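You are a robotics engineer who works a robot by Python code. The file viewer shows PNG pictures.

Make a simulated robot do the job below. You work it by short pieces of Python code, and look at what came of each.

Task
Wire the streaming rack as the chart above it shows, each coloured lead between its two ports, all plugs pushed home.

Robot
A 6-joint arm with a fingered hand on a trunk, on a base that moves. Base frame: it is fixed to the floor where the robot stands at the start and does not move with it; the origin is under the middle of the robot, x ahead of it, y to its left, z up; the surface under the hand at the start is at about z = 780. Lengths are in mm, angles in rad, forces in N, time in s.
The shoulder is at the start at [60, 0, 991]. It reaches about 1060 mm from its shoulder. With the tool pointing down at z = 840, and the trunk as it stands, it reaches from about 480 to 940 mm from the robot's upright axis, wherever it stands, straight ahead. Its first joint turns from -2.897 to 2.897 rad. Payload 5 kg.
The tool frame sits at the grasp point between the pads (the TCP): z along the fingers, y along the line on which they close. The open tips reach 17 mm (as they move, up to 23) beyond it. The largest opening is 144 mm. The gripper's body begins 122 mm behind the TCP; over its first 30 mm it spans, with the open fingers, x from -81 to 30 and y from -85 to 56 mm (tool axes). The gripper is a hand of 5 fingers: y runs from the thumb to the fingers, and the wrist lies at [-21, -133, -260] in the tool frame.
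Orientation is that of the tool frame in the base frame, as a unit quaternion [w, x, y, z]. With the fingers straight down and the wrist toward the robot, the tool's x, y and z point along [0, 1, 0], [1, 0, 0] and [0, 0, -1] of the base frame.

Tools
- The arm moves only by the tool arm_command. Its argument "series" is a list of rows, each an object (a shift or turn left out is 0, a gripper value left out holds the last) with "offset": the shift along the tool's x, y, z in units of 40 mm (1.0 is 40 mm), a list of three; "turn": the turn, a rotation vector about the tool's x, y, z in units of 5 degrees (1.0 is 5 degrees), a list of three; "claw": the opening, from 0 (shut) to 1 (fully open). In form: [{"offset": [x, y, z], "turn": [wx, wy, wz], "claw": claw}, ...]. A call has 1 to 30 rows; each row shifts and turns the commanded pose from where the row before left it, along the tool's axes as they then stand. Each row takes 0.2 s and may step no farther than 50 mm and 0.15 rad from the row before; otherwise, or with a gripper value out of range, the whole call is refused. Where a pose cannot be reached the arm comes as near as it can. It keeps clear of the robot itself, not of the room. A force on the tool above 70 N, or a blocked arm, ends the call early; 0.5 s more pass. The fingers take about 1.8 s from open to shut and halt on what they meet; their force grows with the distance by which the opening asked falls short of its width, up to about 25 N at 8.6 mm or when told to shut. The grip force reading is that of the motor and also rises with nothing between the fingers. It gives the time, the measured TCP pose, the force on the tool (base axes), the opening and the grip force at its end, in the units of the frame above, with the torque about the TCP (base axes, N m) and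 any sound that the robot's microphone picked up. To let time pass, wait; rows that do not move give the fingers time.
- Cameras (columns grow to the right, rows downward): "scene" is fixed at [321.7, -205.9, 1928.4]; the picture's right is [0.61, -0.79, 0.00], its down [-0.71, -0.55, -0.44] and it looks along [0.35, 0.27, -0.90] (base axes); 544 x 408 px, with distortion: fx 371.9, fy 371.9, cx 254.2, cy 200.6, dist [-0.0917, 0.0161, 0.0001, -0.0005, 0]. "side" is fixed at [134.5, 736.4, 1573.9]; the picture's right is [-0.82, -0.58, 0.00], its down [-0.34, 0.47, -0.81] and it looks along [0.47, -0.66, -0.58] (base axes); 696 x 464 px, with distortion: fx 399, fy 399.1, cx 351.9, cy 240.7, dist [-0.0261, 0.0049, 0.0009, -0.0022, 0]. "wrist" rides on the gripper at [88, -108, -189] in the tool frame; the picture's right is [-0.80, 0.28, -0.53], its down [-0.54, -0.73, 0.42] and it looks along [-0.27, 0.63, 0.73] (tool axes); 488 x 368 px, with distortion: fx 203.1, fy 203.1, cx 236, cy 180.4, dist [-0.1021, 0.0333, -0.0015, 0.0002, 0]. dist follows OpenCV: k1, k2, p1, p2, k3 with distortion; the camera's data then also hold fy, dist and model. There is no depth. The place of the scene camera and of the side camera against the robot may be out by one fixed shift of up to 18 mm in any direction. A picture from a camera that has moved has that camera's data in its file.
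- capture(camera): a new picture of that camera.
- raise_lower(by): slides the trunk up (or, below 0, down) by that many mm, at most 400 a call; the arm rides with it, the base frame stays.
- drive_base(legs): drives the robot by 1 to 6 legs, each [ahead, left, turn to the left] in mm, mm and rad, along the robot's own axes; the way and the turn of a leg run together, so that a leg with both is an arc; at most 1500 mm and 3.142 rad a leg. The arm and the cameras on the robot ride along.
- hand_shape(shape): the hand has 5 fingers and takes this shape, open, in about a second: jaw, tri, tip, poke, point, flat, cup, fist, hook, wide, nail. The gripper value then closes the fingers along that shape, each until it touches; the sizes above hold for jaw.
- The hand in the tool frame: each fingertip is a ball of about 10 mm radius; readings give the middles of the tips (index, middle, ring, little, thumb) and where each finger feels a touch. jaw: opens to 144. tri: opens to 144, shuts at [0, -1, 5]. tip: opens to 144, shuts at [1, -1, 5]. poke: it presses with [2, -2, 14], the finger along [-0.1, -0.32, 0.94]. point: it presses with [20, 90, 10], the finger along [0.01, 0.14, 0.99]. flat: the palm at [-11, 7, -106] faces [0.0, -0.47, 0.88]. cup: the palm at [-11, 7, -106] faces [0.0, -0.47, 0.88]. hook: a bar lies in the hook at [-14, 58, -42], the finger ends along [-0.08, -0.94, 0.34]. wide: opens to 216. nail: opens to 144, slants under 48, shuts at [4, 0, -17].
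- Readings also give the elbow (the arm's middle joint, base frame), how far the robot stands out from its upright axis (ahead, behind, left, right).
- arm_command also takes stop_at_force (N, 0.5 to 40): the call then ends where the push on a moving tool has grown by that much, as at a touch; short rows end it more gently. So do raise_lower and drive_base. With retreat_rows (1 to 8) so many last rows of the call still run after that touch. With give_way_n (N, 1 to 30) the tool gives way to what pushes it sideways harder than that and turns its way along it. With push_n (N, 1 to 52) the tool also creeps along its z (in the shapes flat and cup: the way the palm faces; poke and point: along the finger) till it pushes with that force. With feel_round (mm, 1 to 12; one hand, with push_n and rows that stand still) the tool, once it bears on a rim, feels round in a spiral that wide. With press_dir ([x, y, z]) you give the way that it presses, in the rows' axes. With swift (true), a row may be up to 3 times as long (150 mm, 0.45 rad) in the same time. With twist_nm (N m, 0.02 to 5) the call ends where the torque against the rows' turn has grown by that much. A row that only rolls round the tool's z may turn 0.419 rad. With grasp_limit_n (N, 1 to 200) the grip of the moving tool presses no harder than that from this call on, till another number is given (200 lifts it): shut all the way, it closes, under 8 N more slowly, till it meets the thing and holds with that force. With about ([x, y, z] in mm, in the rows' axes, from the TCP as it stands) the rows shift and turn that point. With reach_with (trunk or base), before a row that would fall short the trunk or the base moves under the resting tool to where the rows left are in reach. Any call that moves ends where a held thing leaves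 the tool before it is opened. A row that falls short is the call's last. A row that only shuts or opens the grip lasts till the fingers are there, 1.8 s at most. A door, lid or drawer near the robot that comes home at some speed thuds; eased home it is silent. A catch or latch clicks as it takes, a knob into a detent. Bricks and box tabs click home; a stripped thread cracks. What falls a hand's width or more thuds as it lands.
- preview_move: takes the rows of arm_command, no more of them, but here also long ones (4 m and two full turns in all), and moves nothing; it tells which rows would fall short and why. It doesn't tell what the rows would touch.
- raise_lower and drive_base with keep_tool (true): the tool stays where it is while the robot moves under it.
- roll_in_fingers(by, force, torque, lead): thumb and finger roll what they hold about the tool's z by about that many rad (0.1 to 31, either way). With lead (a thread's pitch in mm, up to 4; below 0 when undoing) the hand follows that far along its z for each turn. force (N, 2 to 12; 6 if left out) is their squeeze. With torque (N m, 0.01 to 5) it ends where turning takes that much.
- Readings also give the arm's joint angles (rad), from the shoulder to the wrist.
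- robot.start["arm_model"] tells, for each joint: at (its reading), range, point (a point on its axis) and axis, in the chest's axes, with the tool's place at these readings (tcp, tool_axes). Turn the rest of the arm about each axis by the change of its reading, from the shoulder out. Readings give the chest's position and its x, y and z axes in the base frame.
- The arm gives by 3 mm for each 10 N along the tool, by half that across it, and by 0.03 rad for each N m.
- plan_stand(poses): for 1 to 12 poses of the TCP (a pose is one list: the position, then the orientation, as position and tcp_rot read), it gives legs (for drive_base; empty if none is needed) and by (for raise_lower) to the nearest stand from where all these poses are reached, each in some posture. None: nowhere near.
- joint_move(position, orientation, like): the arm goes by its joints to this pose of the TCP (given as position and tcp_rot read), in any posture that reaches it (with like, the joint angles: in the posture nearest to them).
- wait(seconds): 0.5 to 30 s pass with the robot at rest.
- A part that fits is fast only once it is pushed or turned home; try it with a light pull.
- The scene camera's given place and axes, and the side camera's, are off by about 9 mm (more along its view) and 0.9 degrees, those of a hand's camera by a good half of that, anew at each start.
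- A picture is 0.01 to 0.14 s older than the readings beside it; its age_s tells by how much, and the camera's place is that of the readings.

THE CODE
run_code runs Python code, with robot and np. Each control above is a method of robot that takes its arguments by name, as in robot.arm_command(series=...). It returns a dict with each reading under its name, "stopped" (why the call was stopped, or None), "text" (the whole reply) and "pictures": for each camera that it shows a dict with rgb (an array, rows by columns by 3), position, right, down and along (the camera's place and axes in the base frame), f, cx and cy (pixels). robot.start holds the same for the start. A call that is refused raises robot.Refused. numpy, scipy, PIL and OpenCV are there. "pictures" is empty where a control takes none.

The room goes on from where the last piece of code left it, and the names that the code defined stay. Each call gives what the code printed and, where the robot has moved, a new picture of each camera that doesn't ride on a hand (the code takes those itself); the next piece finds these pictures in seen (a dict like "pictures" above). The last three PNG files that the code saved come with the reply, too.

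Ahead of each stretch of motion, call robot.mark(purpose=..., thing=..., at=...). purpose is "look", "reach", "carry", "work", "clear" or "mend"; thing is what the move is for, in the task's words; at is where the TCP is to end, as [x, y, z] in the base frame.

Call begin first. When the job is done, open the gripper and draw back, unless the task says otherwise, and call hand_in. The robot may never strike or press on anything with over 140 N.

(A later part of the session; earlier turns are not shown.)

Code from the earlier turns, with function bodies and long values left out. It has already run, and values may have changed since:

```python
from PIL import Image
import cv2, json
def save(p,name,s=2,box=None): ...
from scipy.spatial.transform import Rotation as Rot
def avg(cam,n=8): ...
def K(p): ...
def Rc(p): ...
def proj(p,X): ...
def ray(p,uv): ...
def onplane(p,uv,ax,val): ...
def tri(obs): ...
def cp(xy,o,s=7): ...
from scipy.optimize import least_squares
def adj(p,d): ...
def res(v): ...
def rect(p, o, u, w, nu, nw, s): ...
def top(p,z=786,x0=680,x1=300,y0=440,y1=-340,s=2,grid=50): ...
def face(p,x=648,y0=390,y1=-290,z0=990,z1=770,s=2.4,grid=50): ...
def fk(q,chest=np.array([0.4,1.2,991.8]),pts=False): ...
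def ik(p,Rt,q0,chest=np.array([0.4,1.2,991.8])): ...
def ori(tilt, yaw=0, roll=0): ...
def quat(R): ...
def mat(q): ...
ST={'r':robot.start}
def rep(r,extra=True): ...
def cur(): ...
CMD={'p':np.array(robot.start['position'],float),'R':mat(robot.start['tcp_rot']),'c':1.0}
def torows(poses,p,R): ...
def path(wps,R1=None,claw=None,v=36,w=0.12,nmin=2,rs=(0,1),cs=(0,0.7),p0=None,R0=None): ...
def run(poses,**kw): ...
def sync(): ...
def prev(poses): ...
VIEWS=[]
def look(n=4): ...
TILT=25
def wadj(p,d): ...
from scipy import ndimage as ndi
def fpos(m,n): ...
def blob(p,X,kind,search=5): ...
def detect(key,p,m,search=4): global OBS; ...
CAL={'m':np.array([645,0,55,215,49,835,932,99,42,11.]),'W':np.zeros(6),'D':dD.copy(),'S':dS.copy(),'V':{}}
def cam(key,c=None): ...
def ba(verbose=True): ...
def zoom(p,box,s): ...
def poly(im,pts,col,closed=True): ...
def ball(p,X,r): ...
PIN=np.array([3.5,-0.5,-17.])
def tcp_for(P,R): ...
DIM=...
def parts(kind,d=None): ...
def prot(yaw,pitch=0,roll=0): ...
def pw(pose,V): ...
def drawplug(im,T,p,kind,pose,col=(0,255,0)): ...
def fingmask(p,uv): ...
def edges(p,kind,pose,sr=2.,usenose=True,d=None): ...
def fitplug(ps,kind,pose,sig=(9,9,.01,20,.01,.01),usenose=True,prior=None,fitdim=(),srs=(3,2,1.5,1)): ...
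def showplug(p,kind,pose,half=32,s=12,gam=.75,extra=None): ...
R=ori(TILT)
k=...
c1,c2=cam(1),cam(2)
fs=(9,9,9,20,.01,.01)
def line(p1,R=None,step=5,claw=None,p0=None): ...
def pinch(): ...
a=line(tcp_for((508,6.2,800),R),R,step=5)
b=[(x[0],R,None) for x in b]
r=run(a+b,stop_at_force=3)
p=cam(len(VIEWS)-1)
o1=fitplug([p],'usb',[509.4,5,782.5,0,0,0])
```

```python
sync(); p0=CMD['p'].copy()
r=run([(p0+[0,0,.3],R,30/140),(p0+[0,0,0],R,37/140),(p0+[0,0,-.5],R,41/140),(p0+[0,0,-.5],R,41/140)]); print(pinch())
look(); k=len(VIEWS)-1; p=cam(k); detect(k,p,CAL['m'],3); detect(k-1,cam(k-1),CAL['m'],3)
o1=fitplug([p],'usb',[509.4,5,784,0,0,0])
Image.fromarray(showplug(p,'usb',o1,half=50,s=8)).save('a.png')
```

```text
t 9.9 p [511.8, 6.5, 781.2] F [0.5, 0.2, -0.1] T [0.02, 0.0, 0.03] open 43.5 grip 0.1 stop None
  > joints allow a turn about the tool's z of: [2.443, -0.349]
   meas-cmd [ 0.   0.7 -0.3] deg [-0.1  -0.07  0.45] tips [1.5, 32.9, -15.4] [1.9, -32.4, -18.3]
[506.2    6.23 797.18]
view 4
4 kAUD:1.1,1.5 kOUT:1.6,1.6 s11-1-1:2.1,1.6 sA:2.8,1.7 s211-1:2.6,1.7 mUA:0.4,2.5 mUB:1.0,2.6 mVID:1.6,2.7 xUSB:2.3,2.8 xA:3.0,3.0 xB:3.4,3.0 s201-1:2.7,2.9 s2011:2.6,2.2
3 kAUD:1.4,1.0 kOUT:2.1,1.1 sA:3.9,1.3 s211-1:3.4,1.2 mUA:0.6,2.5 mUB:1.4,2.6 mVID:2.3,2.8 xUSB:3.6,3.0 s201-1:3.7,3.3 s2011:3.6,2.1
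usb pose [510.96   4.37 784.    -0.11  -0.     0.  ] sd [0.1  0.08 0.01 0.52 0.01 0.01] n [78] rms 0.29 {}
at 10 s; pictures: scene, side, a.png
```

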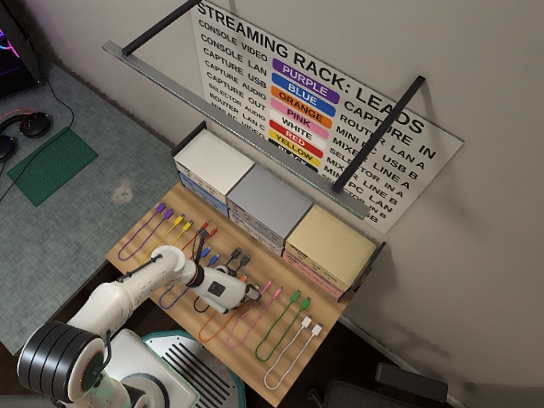

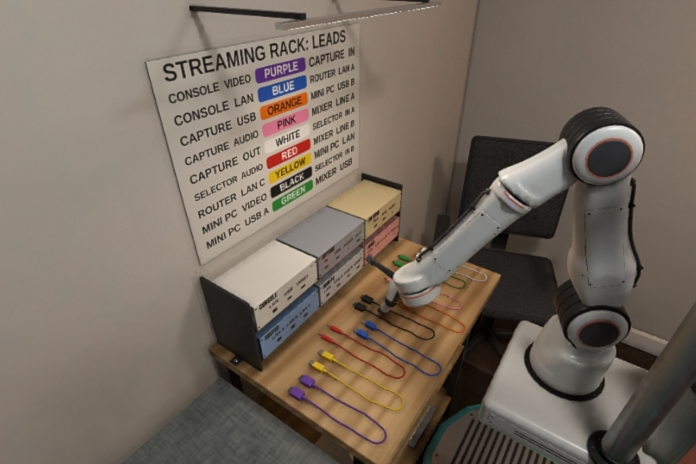

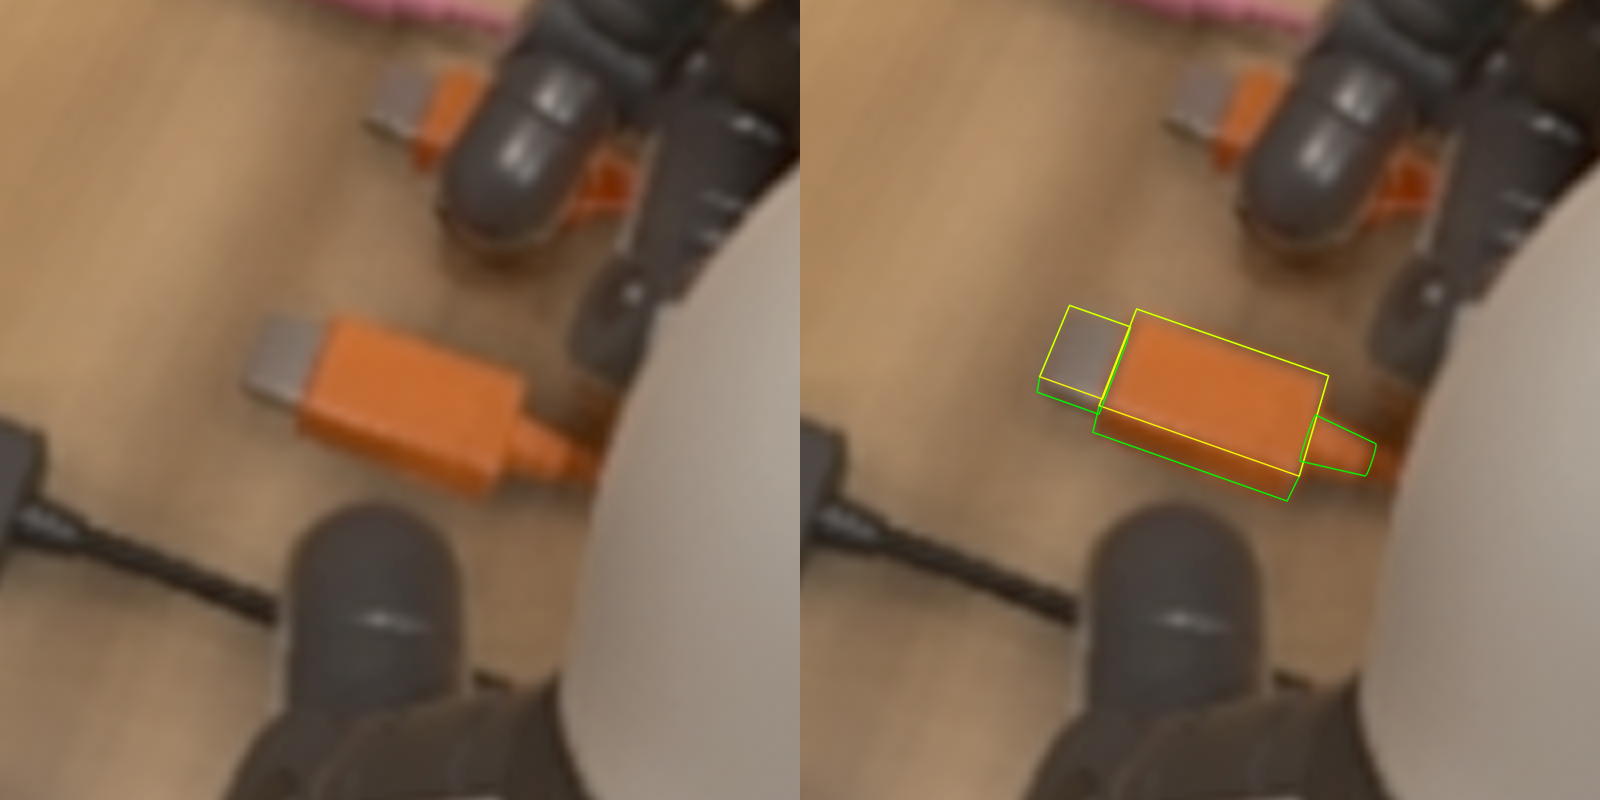

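```python
sync(); p0=CMD['p'].copy()
tg=tcp_for((509,5.0,783),R)
ps=[(np.r_[tg[:2],p0[2]-1],R,31/140),(np.r_[tg[:2],p0[2]-3],R,24/140)]
ps+=line(tg,R,step=2.5,p0=ps[-1][0])
r=run(ps,stop_at_force=3); print(pinch())
look(); k=len(VIEWS)-1; p=cam(k); detect(k,p,CAL['m'],3)
o1=fitplug([p],'usb',[510,5,784,0,0,0])
Image.fromarray(showplug(p,'usb',o1,half=50,s=8)).save('a.png')
```

```text
t 11.3 p [513.4, 3.7, 778.6] F [0.4, -0.1, 2.6] T [-0.11, 0.05, 0.01] open 18.7 grip 11.1 stop stopped in row 4: the force on the tool changed by as much as was asked; the commanded pose now lies on the row's line, as far along as the tool got
  > touch: [[-2.8, 40.4, -20.3], -, -, -, [-1.2, -8.0, -9.6]]
  > joints allow a turn about the tool's z of: [2.443, -0.349]
  > stopped in row 4: the force on the tool changed by as much as was asked; the commanded pose now lies on the row's line, as far along as the tool got
   meas-cmd [ 0.39 -0.8  12.49] deg [ 0.    0.51 -0.  ] tips [5.7, 16.1, -19.4] [4.6, -17.6, -19.6]
[510.     4.45 798.48]
view 5
5 kAUD:1.2,0.7 kOUT:1.5,0.8 s11-1-1:2.1,0.9 sA:2.1,0.9 s211-1:2.4,0.8 mUA:0.8,1.6 mUB:1.3,1.7 mVID:1.7,1.7 xUSB:2.2,1.7 xA:2.6,1.7 xB:2.4,1.7 xC:3.8,2.0 s201-1:2.5,1.9 s2011:2.5,1.3
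usb pose [510.59   2.39 784.    -4.14   0.    -0.  ] sd [0.11 0.17 0.01 0.6  0.01 0.01] n [46] rms 0.37 {}
at 11 s; pictures: scene, side, a.png
```

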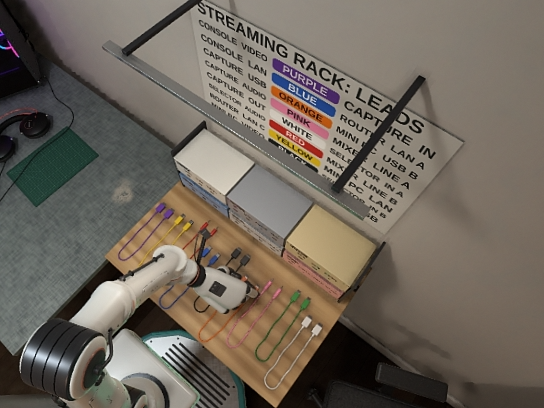

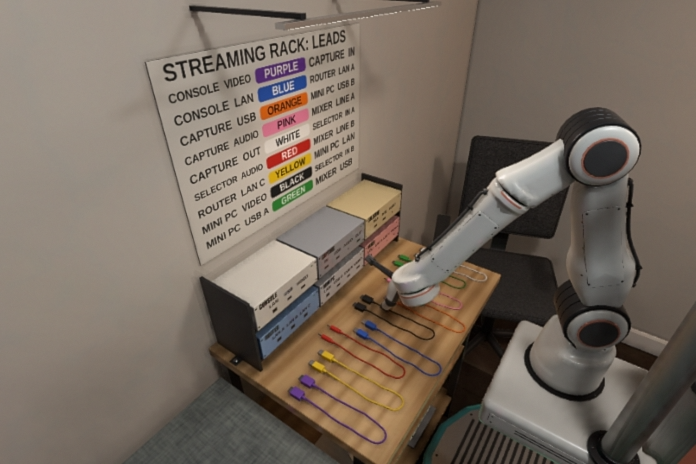

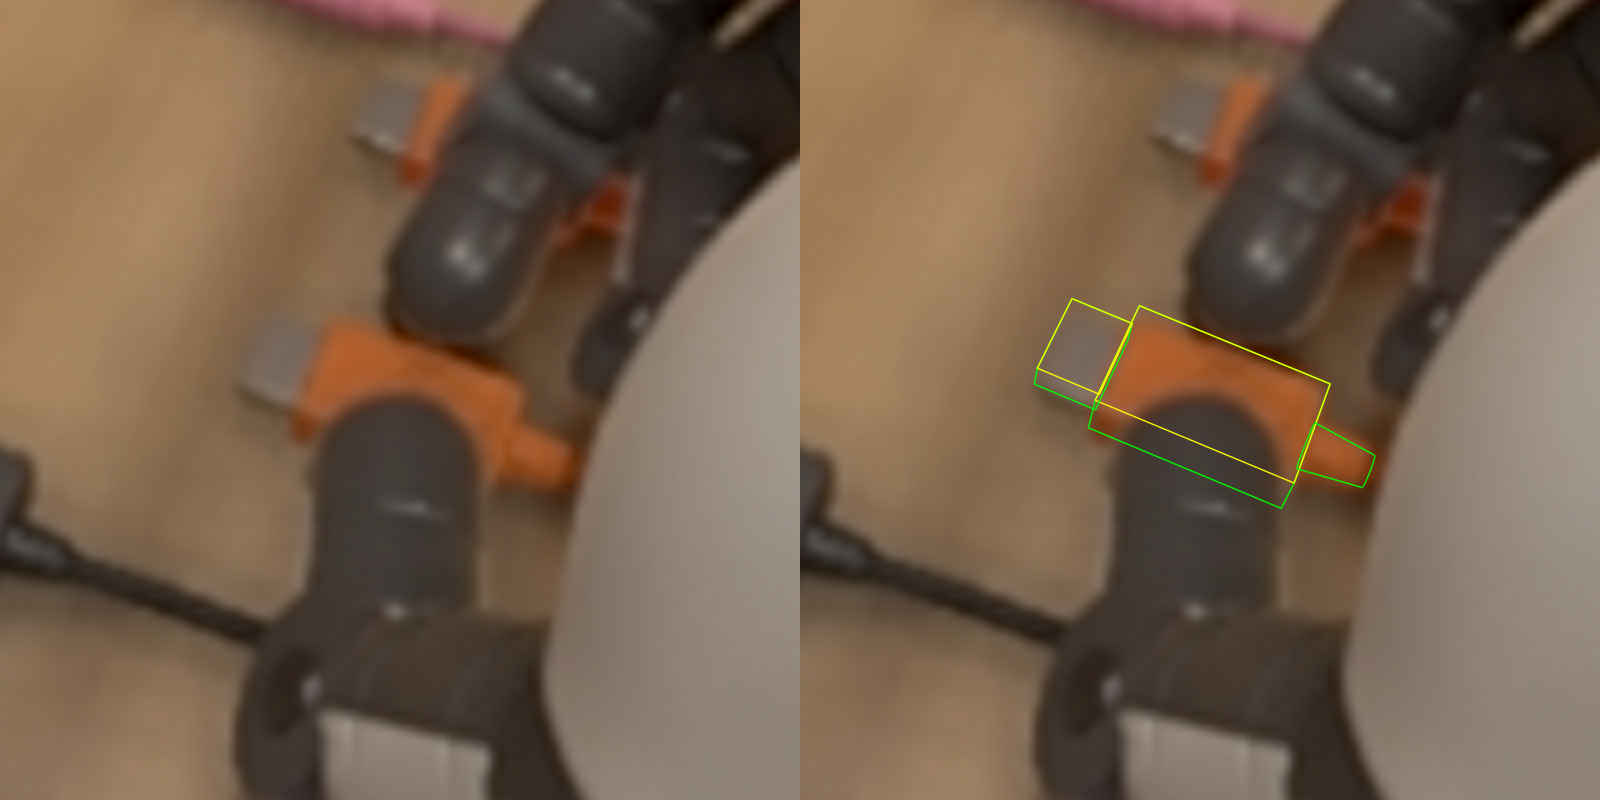

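```python
def rep_all(): print(ST['r']['text'])
rep_all()
ims=[]
for k in(3,4,5):
    im,T=zoom(VIEWS[k],(205,150,285,260),7); ims.append((255*(im/255.)**.55).astype(np.uint8))
Image.fromarray(np.hstack(ims)).save('a.png')
D=avg('side',6); save(D,'b.png',14,(355,265,435,335))
S=avg('scene',6); save(S,'c.png',14,(205,255,285,325))
```

```text
time: 11.3
position: [513.4, 3.7, 778.6]
tcp_rot: [0.0, 0.977, 0.0, 0.212]
contact_force: [0.4, -0.1, 2.6]
torque: [-0.11, 0.05, 0.01]
opening: 18.7
grasp_force: 11.1
shape: nail
fingertips: [[5.7, 16.1, -19.4], [-12.2, -4.7, -74.7], [-35.2, -8.7, -86.4], [-51.5, -9.5, -94.0], [4.6, -17.6, -19.6]]
touch: [[-2.8, 40.4, -20.3], -, -, -, [-1.2, -8.0, -9.6]]
joint angles: [-0.4, 0.176, 0.0, 2.402, -1.393, 1.005, 2.749]
elbow: [152.9, 38.2, 1331.4]
joints allow a turn about the tool's z of: [2.443, -0.349]
trunk travel left (down, up): [-400.0, 190.0]
robot x, y, heading: [1.4, 0.7, -0.003]
stands out: [526.0, 319.0, 319.0, 319.0]
chest position: [0.6, 1.1, 991.8]
chest axes: [[1.0, -0.0001, -0.0005], [0.0001, 1.0, -0.0006], [0.0005, 0.0006, 1.0]]
stopped in row 4: the force on the tool changed by as much as was asked; the commanded pose now lies on the row's line, as far along as the tool got
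at 11 s; pictures: a.png, b.png, c.png
```

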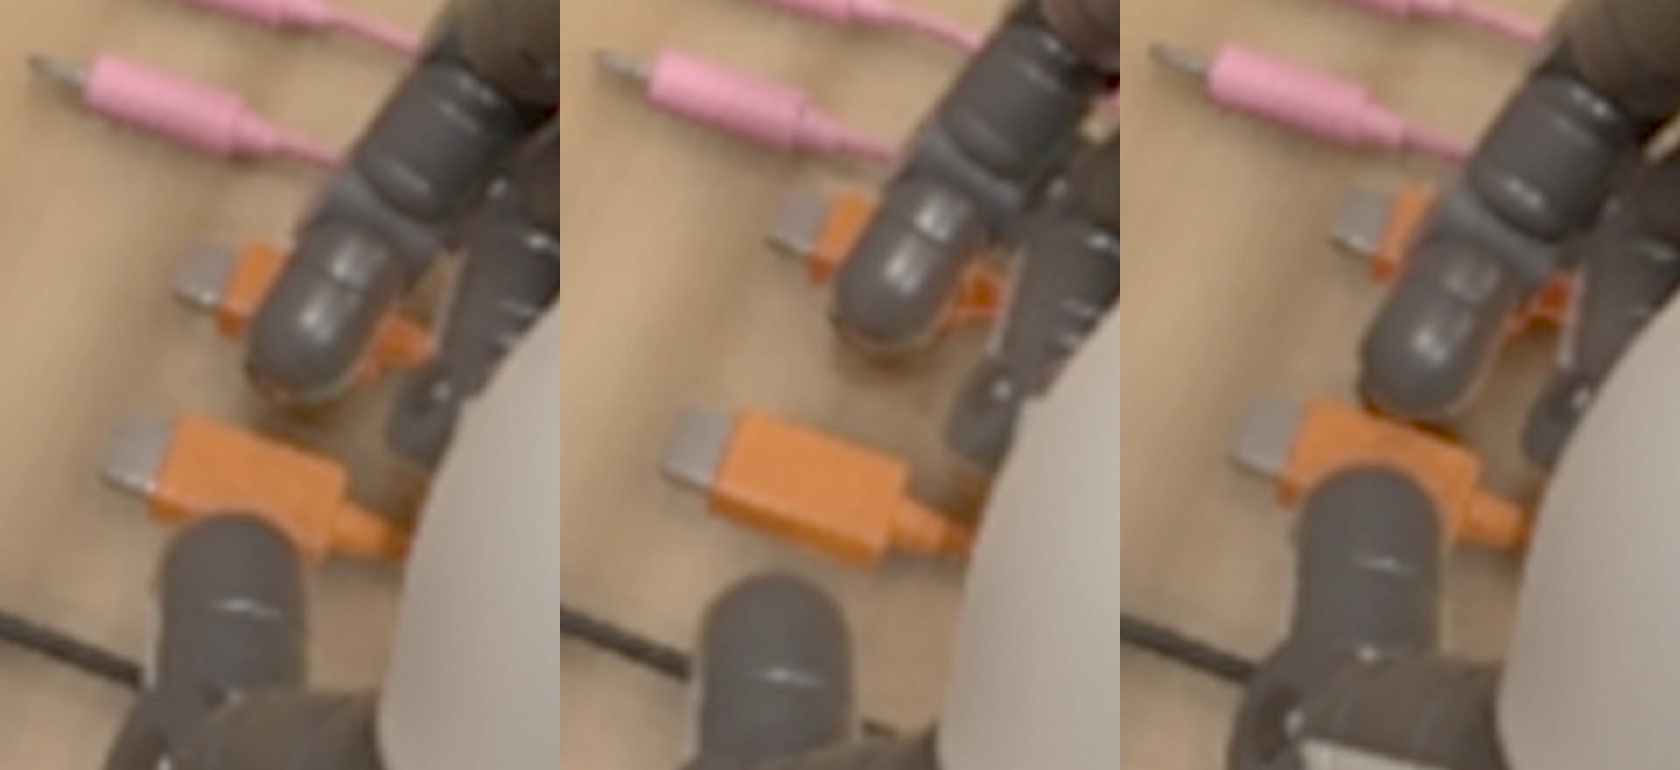

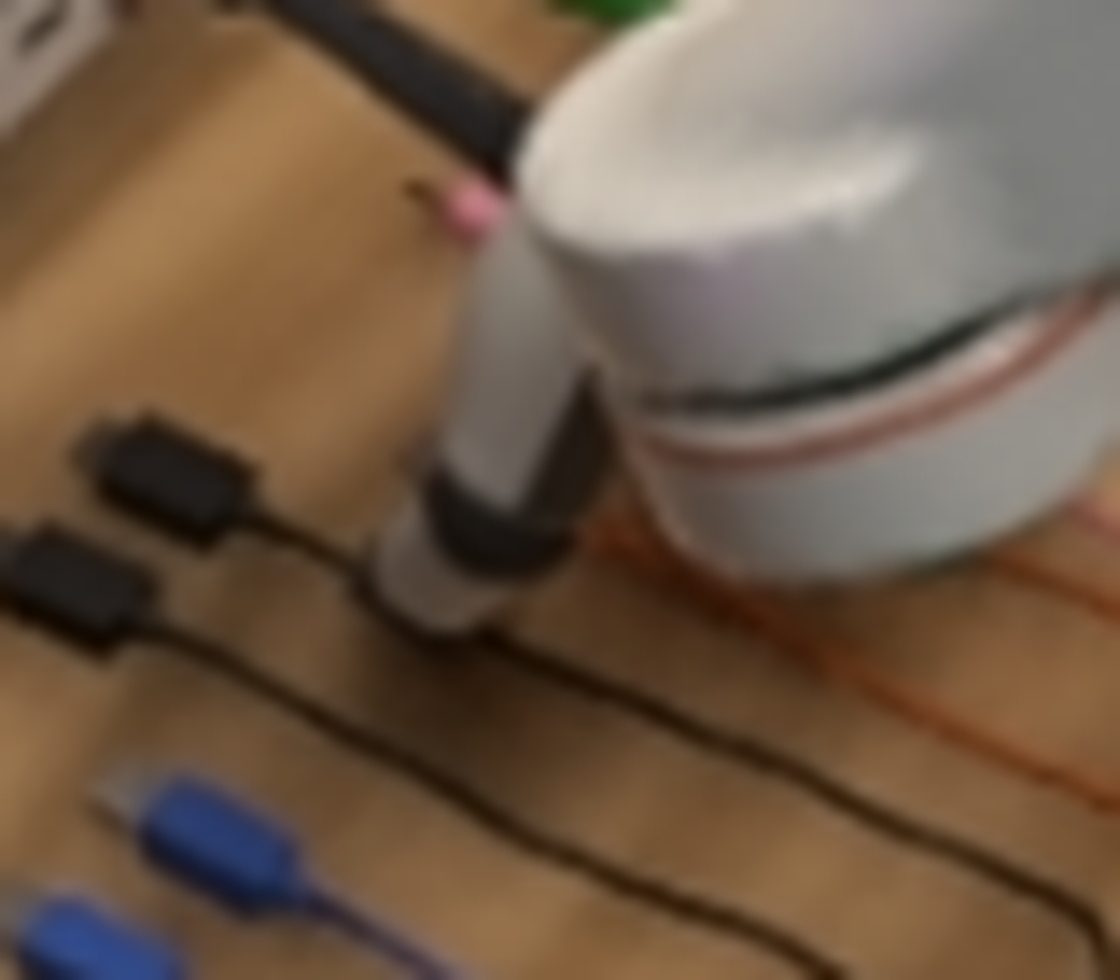

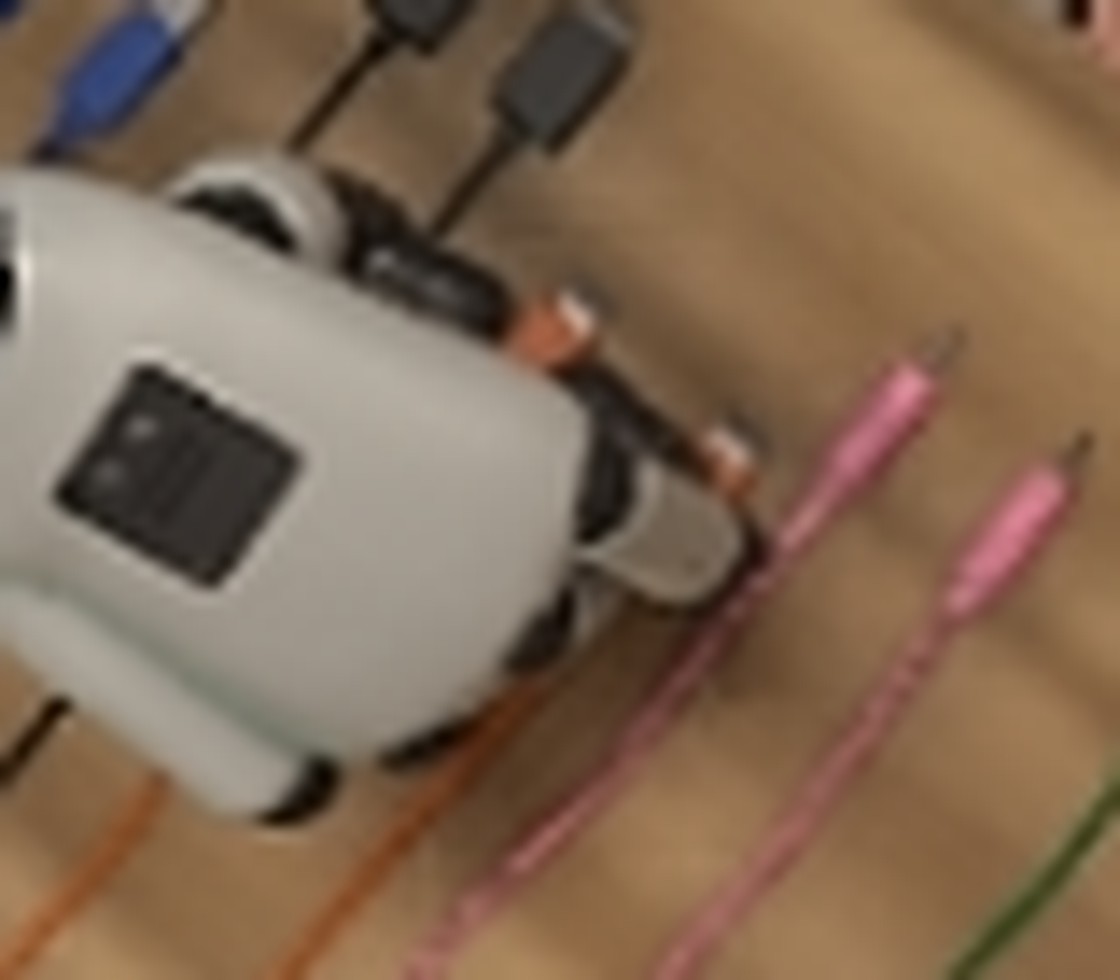

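```python
robot.mark(purpose='mend',thing='orange lead, first plug',at=[513,5,773])
sync(); p0=CMD['p'].copy()
tg=tcp_for((509,6.0,783),R)
r=run([(np.r_[tg[:2],p0[2]+1],R,25/140)]*3); print(pinch()); print(r['fingertips'])
```

```text
t 12.4 p [513.9, 6.8, 778.2] F [0.4, -0.2, 0.2] T [-0.04, -0.01, 0.01] open 23.0 grip 0.1 stop None
  > mean force: [0.01, 0.31, 0.75]
  > touch: [[-2.6, 43.8, -19.0], -, -, -, -]
  > joints allow a turn about the tool's z of: [2.443, -0.349]
   meas-cmd [ 0.89  1.3  -1.4 ] deg [ 0.04 -0.29  0.36] tips [3.4, 20.2, -17.8] [3.8, -20.0, -19.7]
[509.14   6.66 796.69]
[[3.4, 20.2, -17.8], [-12.2, -4.7, -74.7], [-35.2, -8.7, -86.4], [-51.5, -9.5, -94.0], [3.8, -20.0, -19.7]]
at 12 s; pictures: scene, side
```

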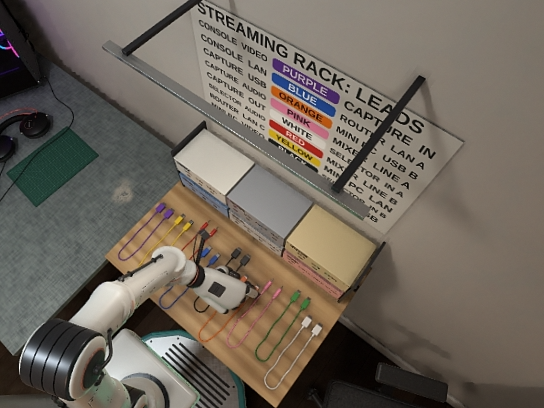

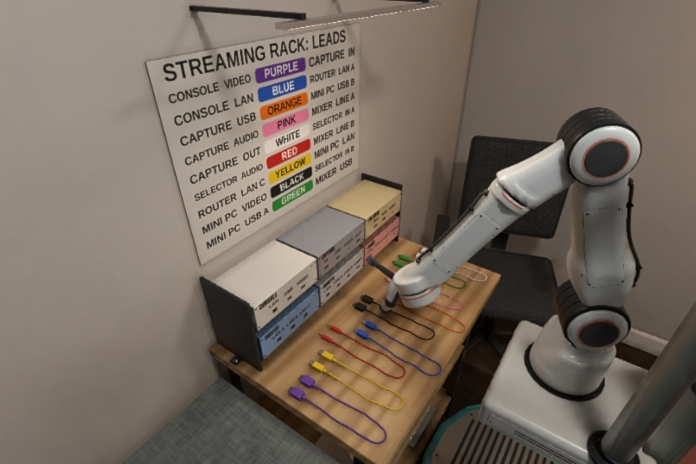

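```python
robot.mark(purpose='reach',thing='orange lead, first plug',at=[513,5,773])
sync(); p0=CMD['p'].copy()
r=run(line(p0+[0,-1.5,-2],R,step=3)+line(p0+[0,-1.5,-11],R,step=1.5,p0=p0+[0,-1.5,-2]),stop_at_force=4); print(pinch())
look(); k=len(VIEWS)-1; p=cam(k)
o1=fitplug([p],'usb',[510,5,784,0,0,0])
Image.fromarray(showplug(p,'usb',o1,half=50,s=8)).save('a.png')
```

```text
t 13.5 p [511.9, 4.3, 779.2] F [-0.4, 0.7, 1.4] T [-0.06, -0.02, -0.01] open 24.0 grip 0.0 stop stopped in row 3: the force on the tool changed by as much as was asked; the commanded pose now lies on the row's line, as far along as the tool got
  > touch: [[-4.4, 44.2, -21.6], -, -, -, -]
  > joints allow a turn about the tool's z of: [2.443, -0.349]
  > stopped in row 3: the force on the tool changed by as much as was asked; the commanded pose now lies on the row's line, as far along as the tool got
   meas-cmd [-2. -1. 12.] deg [-0.19 -0.29  0.31] tips [3.9, 20.9, -18.3] [3.8, -21.8, -20.0]
[507.2    4.79 798.16]
view 6
usb pose [508.52   2.4  784.    -1.04  -0.     0.  ] sd [0.1  0.1  0.01 0.62 0.01 0.01] n [56] rms 0.19 {}
at 13 s; pictures: scene, side, a.png
```

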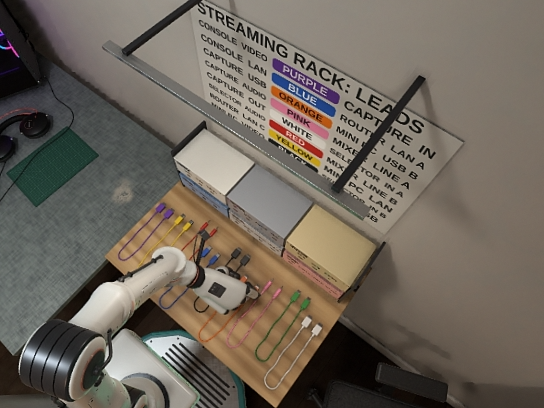

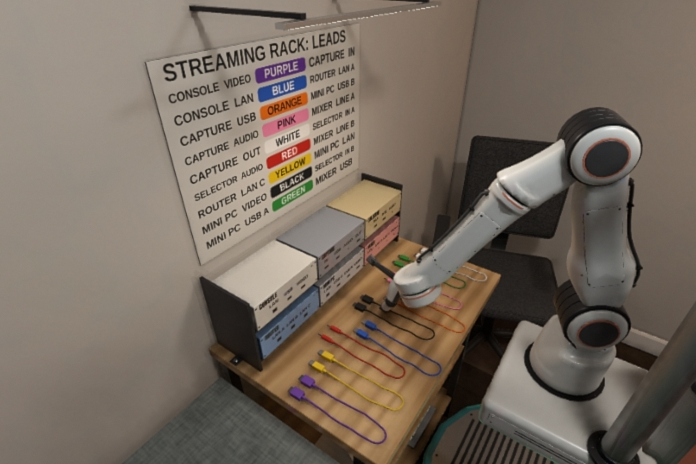

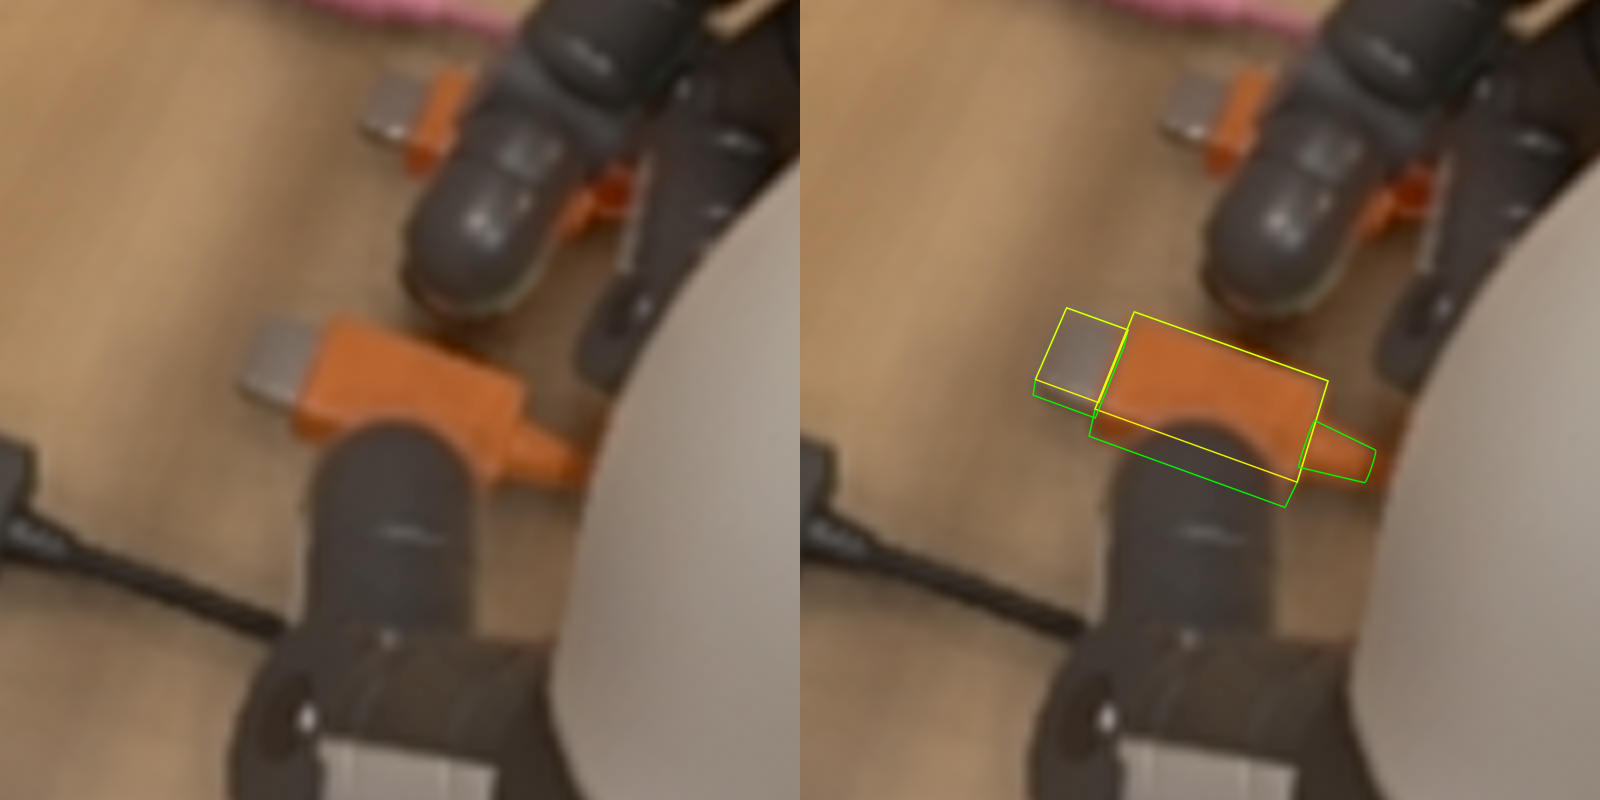

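```python
ims=[]
for k in(2,3,4,6):
    p=cam(k); im,T=zoom(p,(218,165,288,235),11); im=(255*(im/255.)**.55).astype(np.uint8)
    q=[509+(2 if k in(3,4) else 0),-32 if k<4 else -45,784,0,0,0]
    drawplug(im,T,p,'usb',q); ims.append(im)
Image.fromarray(np.vstack([np.hstack(ims[:2]),np.hstack(ims[2:])])).save('a.png')
```

```text
at 13 s; pictures: a.png
```

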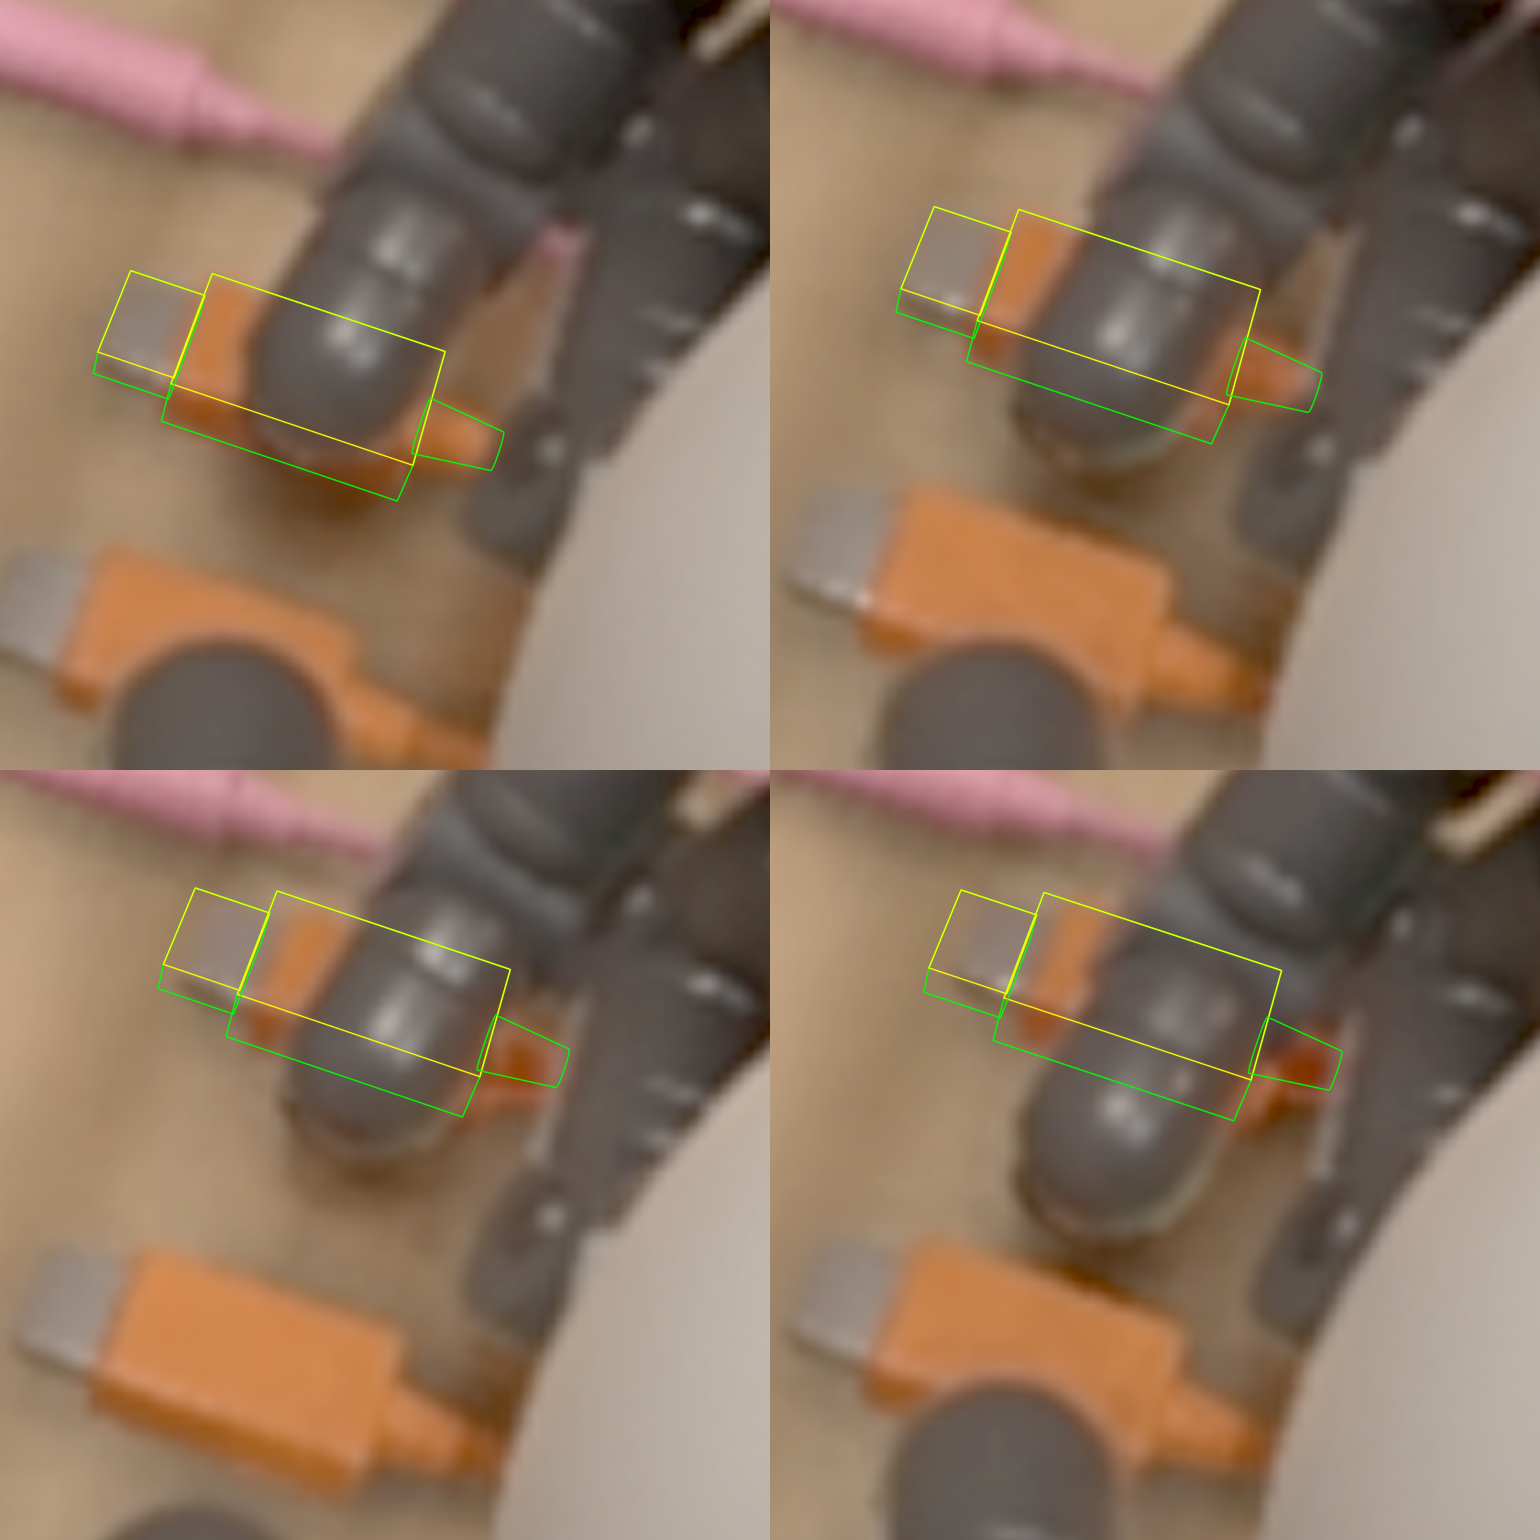

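```python
robot.mark(purpose='mend',thing='orange lead, first plug',at=[510,5,822])
sync(); run(path([(508,5,822)],R,v=25))
r=rep(robot.hand_shape(shape='tip')); print(r['fingertips']); CMD['c']=1
robot.mark(purpose='reach',thing='orange lead, first plug',at=[506,5,793])
sync(); r=run(path([(506,5,814)],R,claw=24/140,nmin=8,cs=(0,1))+[(np.array([506,5,812.]),R,24/140)]); print(r['fingertips'],pinch())
look(); k=len(VIEWS)-1; p=cam(k); save(p,'w.png',3)
o1=fitplug([p],'usb',[510,5,784,0,0,0])
Image.fromarray(showplug(p,'usb',o1,half=50,s=8)).save('a.png')
```

```text
t 14.6 p [508.8, 4.7, 820.7] F [0.7, -0.4, -0.2] T [0.02, -0.03, 0.0] open 26.1 grip 0.0 stop None
  > joints allow a turn about the tool's z of: [2.269, -0.349]
   meas-cmd [ 0.8 -0.3 -1.3] deg [ 0.25 -0.07 -0.06] tips [3.2, 24.4, -16.1] [4.6, -23.9, -18.3]
t 15.5 p [508.9, 4.8, 820.4] F [-1.1, -0.2, 0.8] T [-0.01, 0.03, 0.04] open 130.3 grip 0.1 stop None
[[0.3, 78.7, 5.4], [-12.3, -6.3, -67.2], [-35.8, -10.3, -80.1], [-52.7, -10.7, -87.8], [1.6, -80.8, 3.9]]
t 18.2 p [506.0, 4.6, 812.1] F [-0.5, -0.4, -0.9] T [-0.05, 0.03, 0.05] open 23.2 grip 0.0 stop None
  > joints allow a turn about the tool's z of: [2.269, -0.349]
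   meas-cmd [ 0.  -0.4  0.1] deg [-0.11  0.29 -0.02] tips [-0.6, 21.9, 6.0] [-0.6, -24.4, 4.1]
[[-0.6, 21.9, 6.0], [-11.7, -5.5, -66.6], [-35.1, -10.4, -77.9], [-50.7, -11.0, -88.0], [-0.6, -24.4, 4.1]] [507.57   5.84 807.26]
view 7
usb pose [509.61   5.02 784.     0.78  -0.     0.  ] sd [0.11 0.11 0.01 0.67 0.01 0.01] n [53] rms 0.21 {}
at 18 s; pictures: scene, side, w.png, a.png
```

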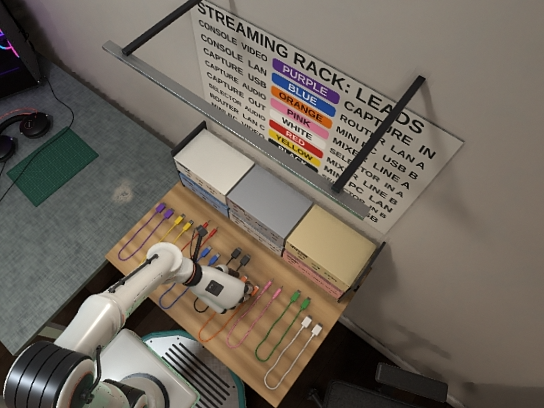

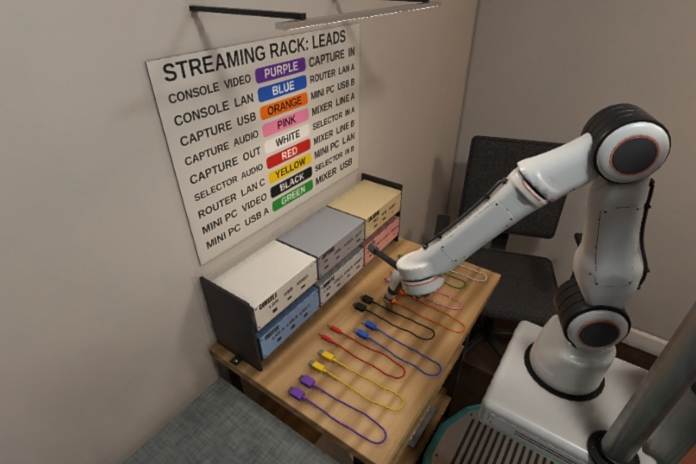

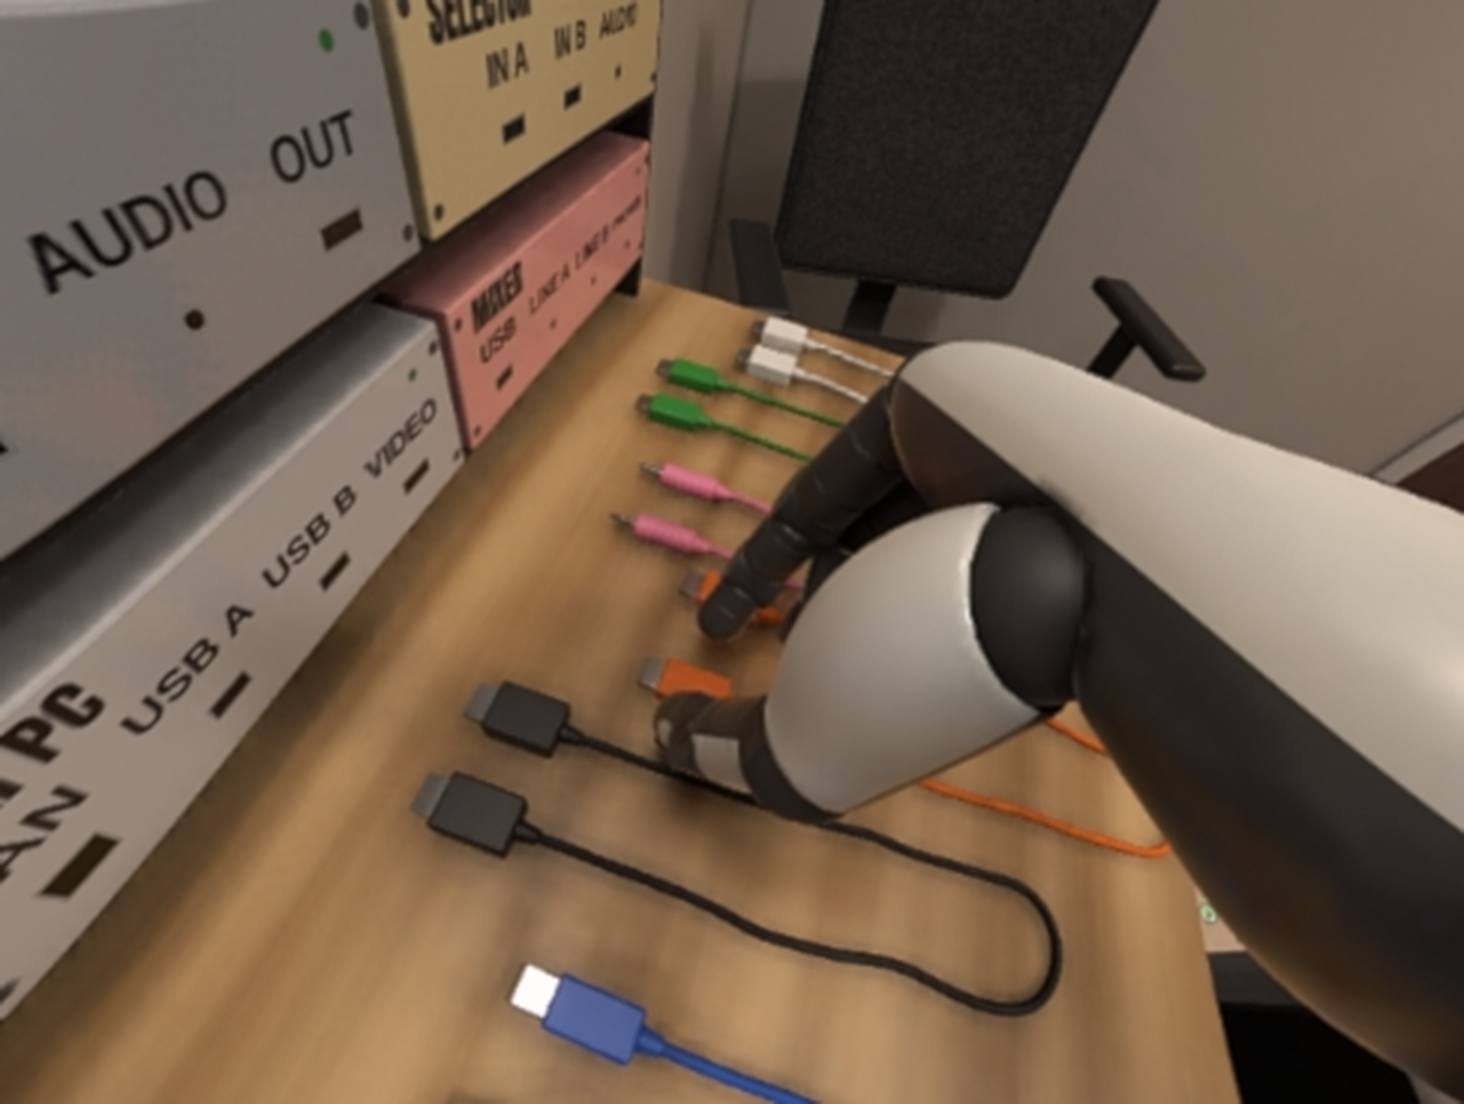

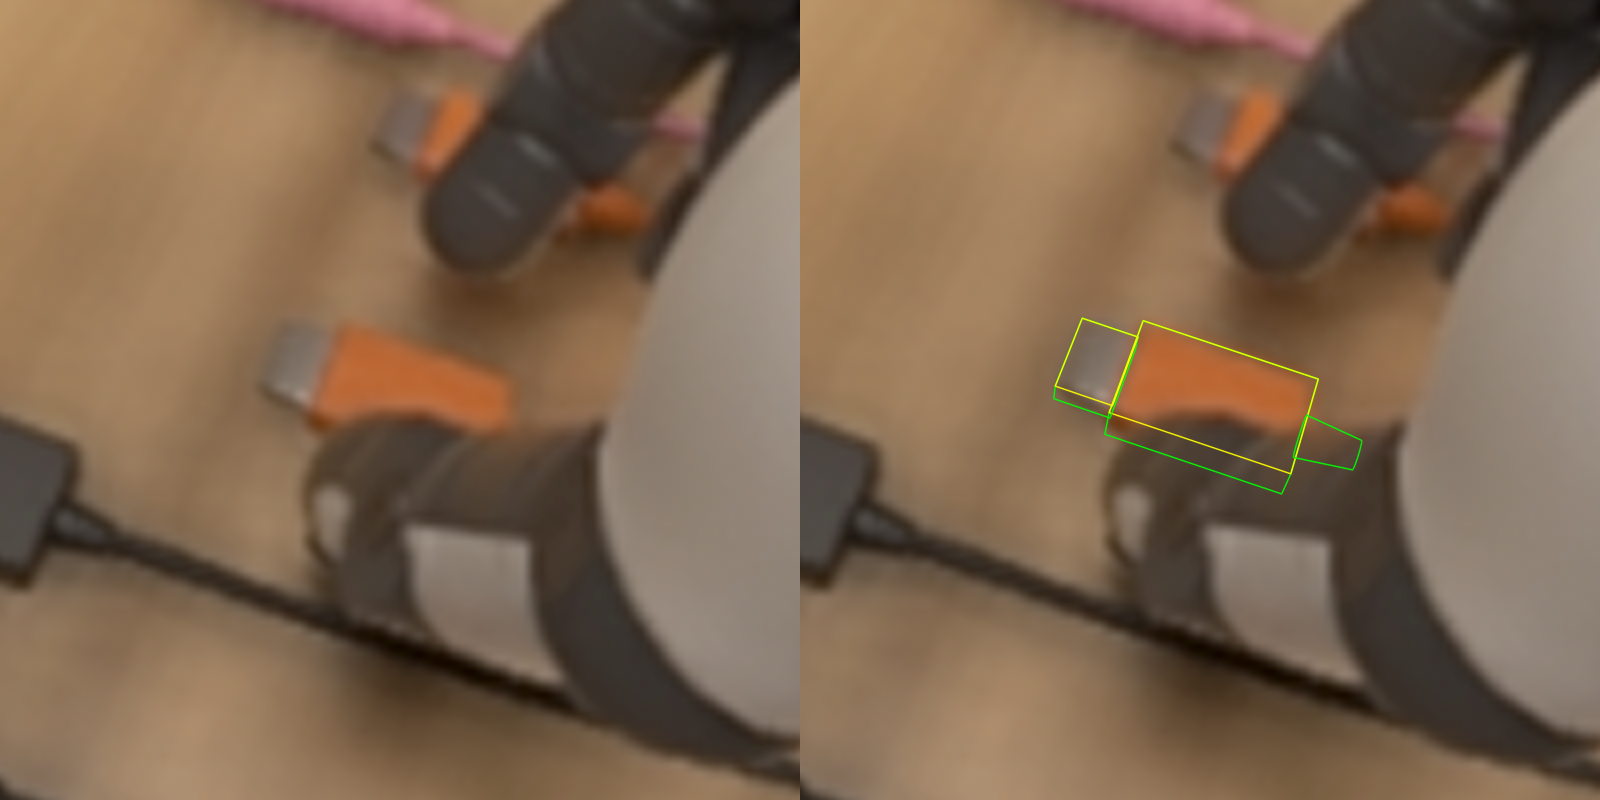

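```python
PIN=np.array([0,-1.,5.])
sync(); p0=CMD['p'].copy(); tg=tcp_for((508.5,4.5,798),R)
a=line(tg,R,step=5); r=run(a+line(tg-[0,0,14],R,step=2,p0=tg),stop_at_force=3); print(pinch())
look(); k=len(VIEWS)-1; p=cam(k)
o1=fitplug([p],'usb',[510,5,784,0,0,0])
Image.fromarray(showplug(p,'usb',o1,half=50,s=8)).save('a.png')
```

```text
t 20.0 p [506.5, 4.6, 798.5] F [-0.7, -0.2, 2.1] T [0.04, 0.0, -0.02] open 23.5 grip 0.1 stop stopped in row 6: the force on the tool changed by as much as was asked; the commanded pose now lies on the row's line, as far along as the tool got
  > touch: [-, -, -, -, [-7.7, -25.5, 17.4]]
  > joints allow a turn about the tool's z of: [2.269, -0.349]
  > stopped in row 6: the force on the tool changed by as much as was asked; the commanded pose now lies on the row's line, as far along as the tool got
   meas-cmd [0.11 1.1  9.97] deg [ 0.25 -0.07 -0.06] tips [-0.6, 21.9, 6.0] [1.1, -24.6, 3.9]
[508.83   5.97 794.13]
view 8
usb pose [508.74   4.08 784.    -0.84  -0.     0.  ] sd [0.11 0.11 0.01 0.68 0.01 0.01] n [55] rms 0.27 {}
at 20 s; pictures: scene, side, a.png
```

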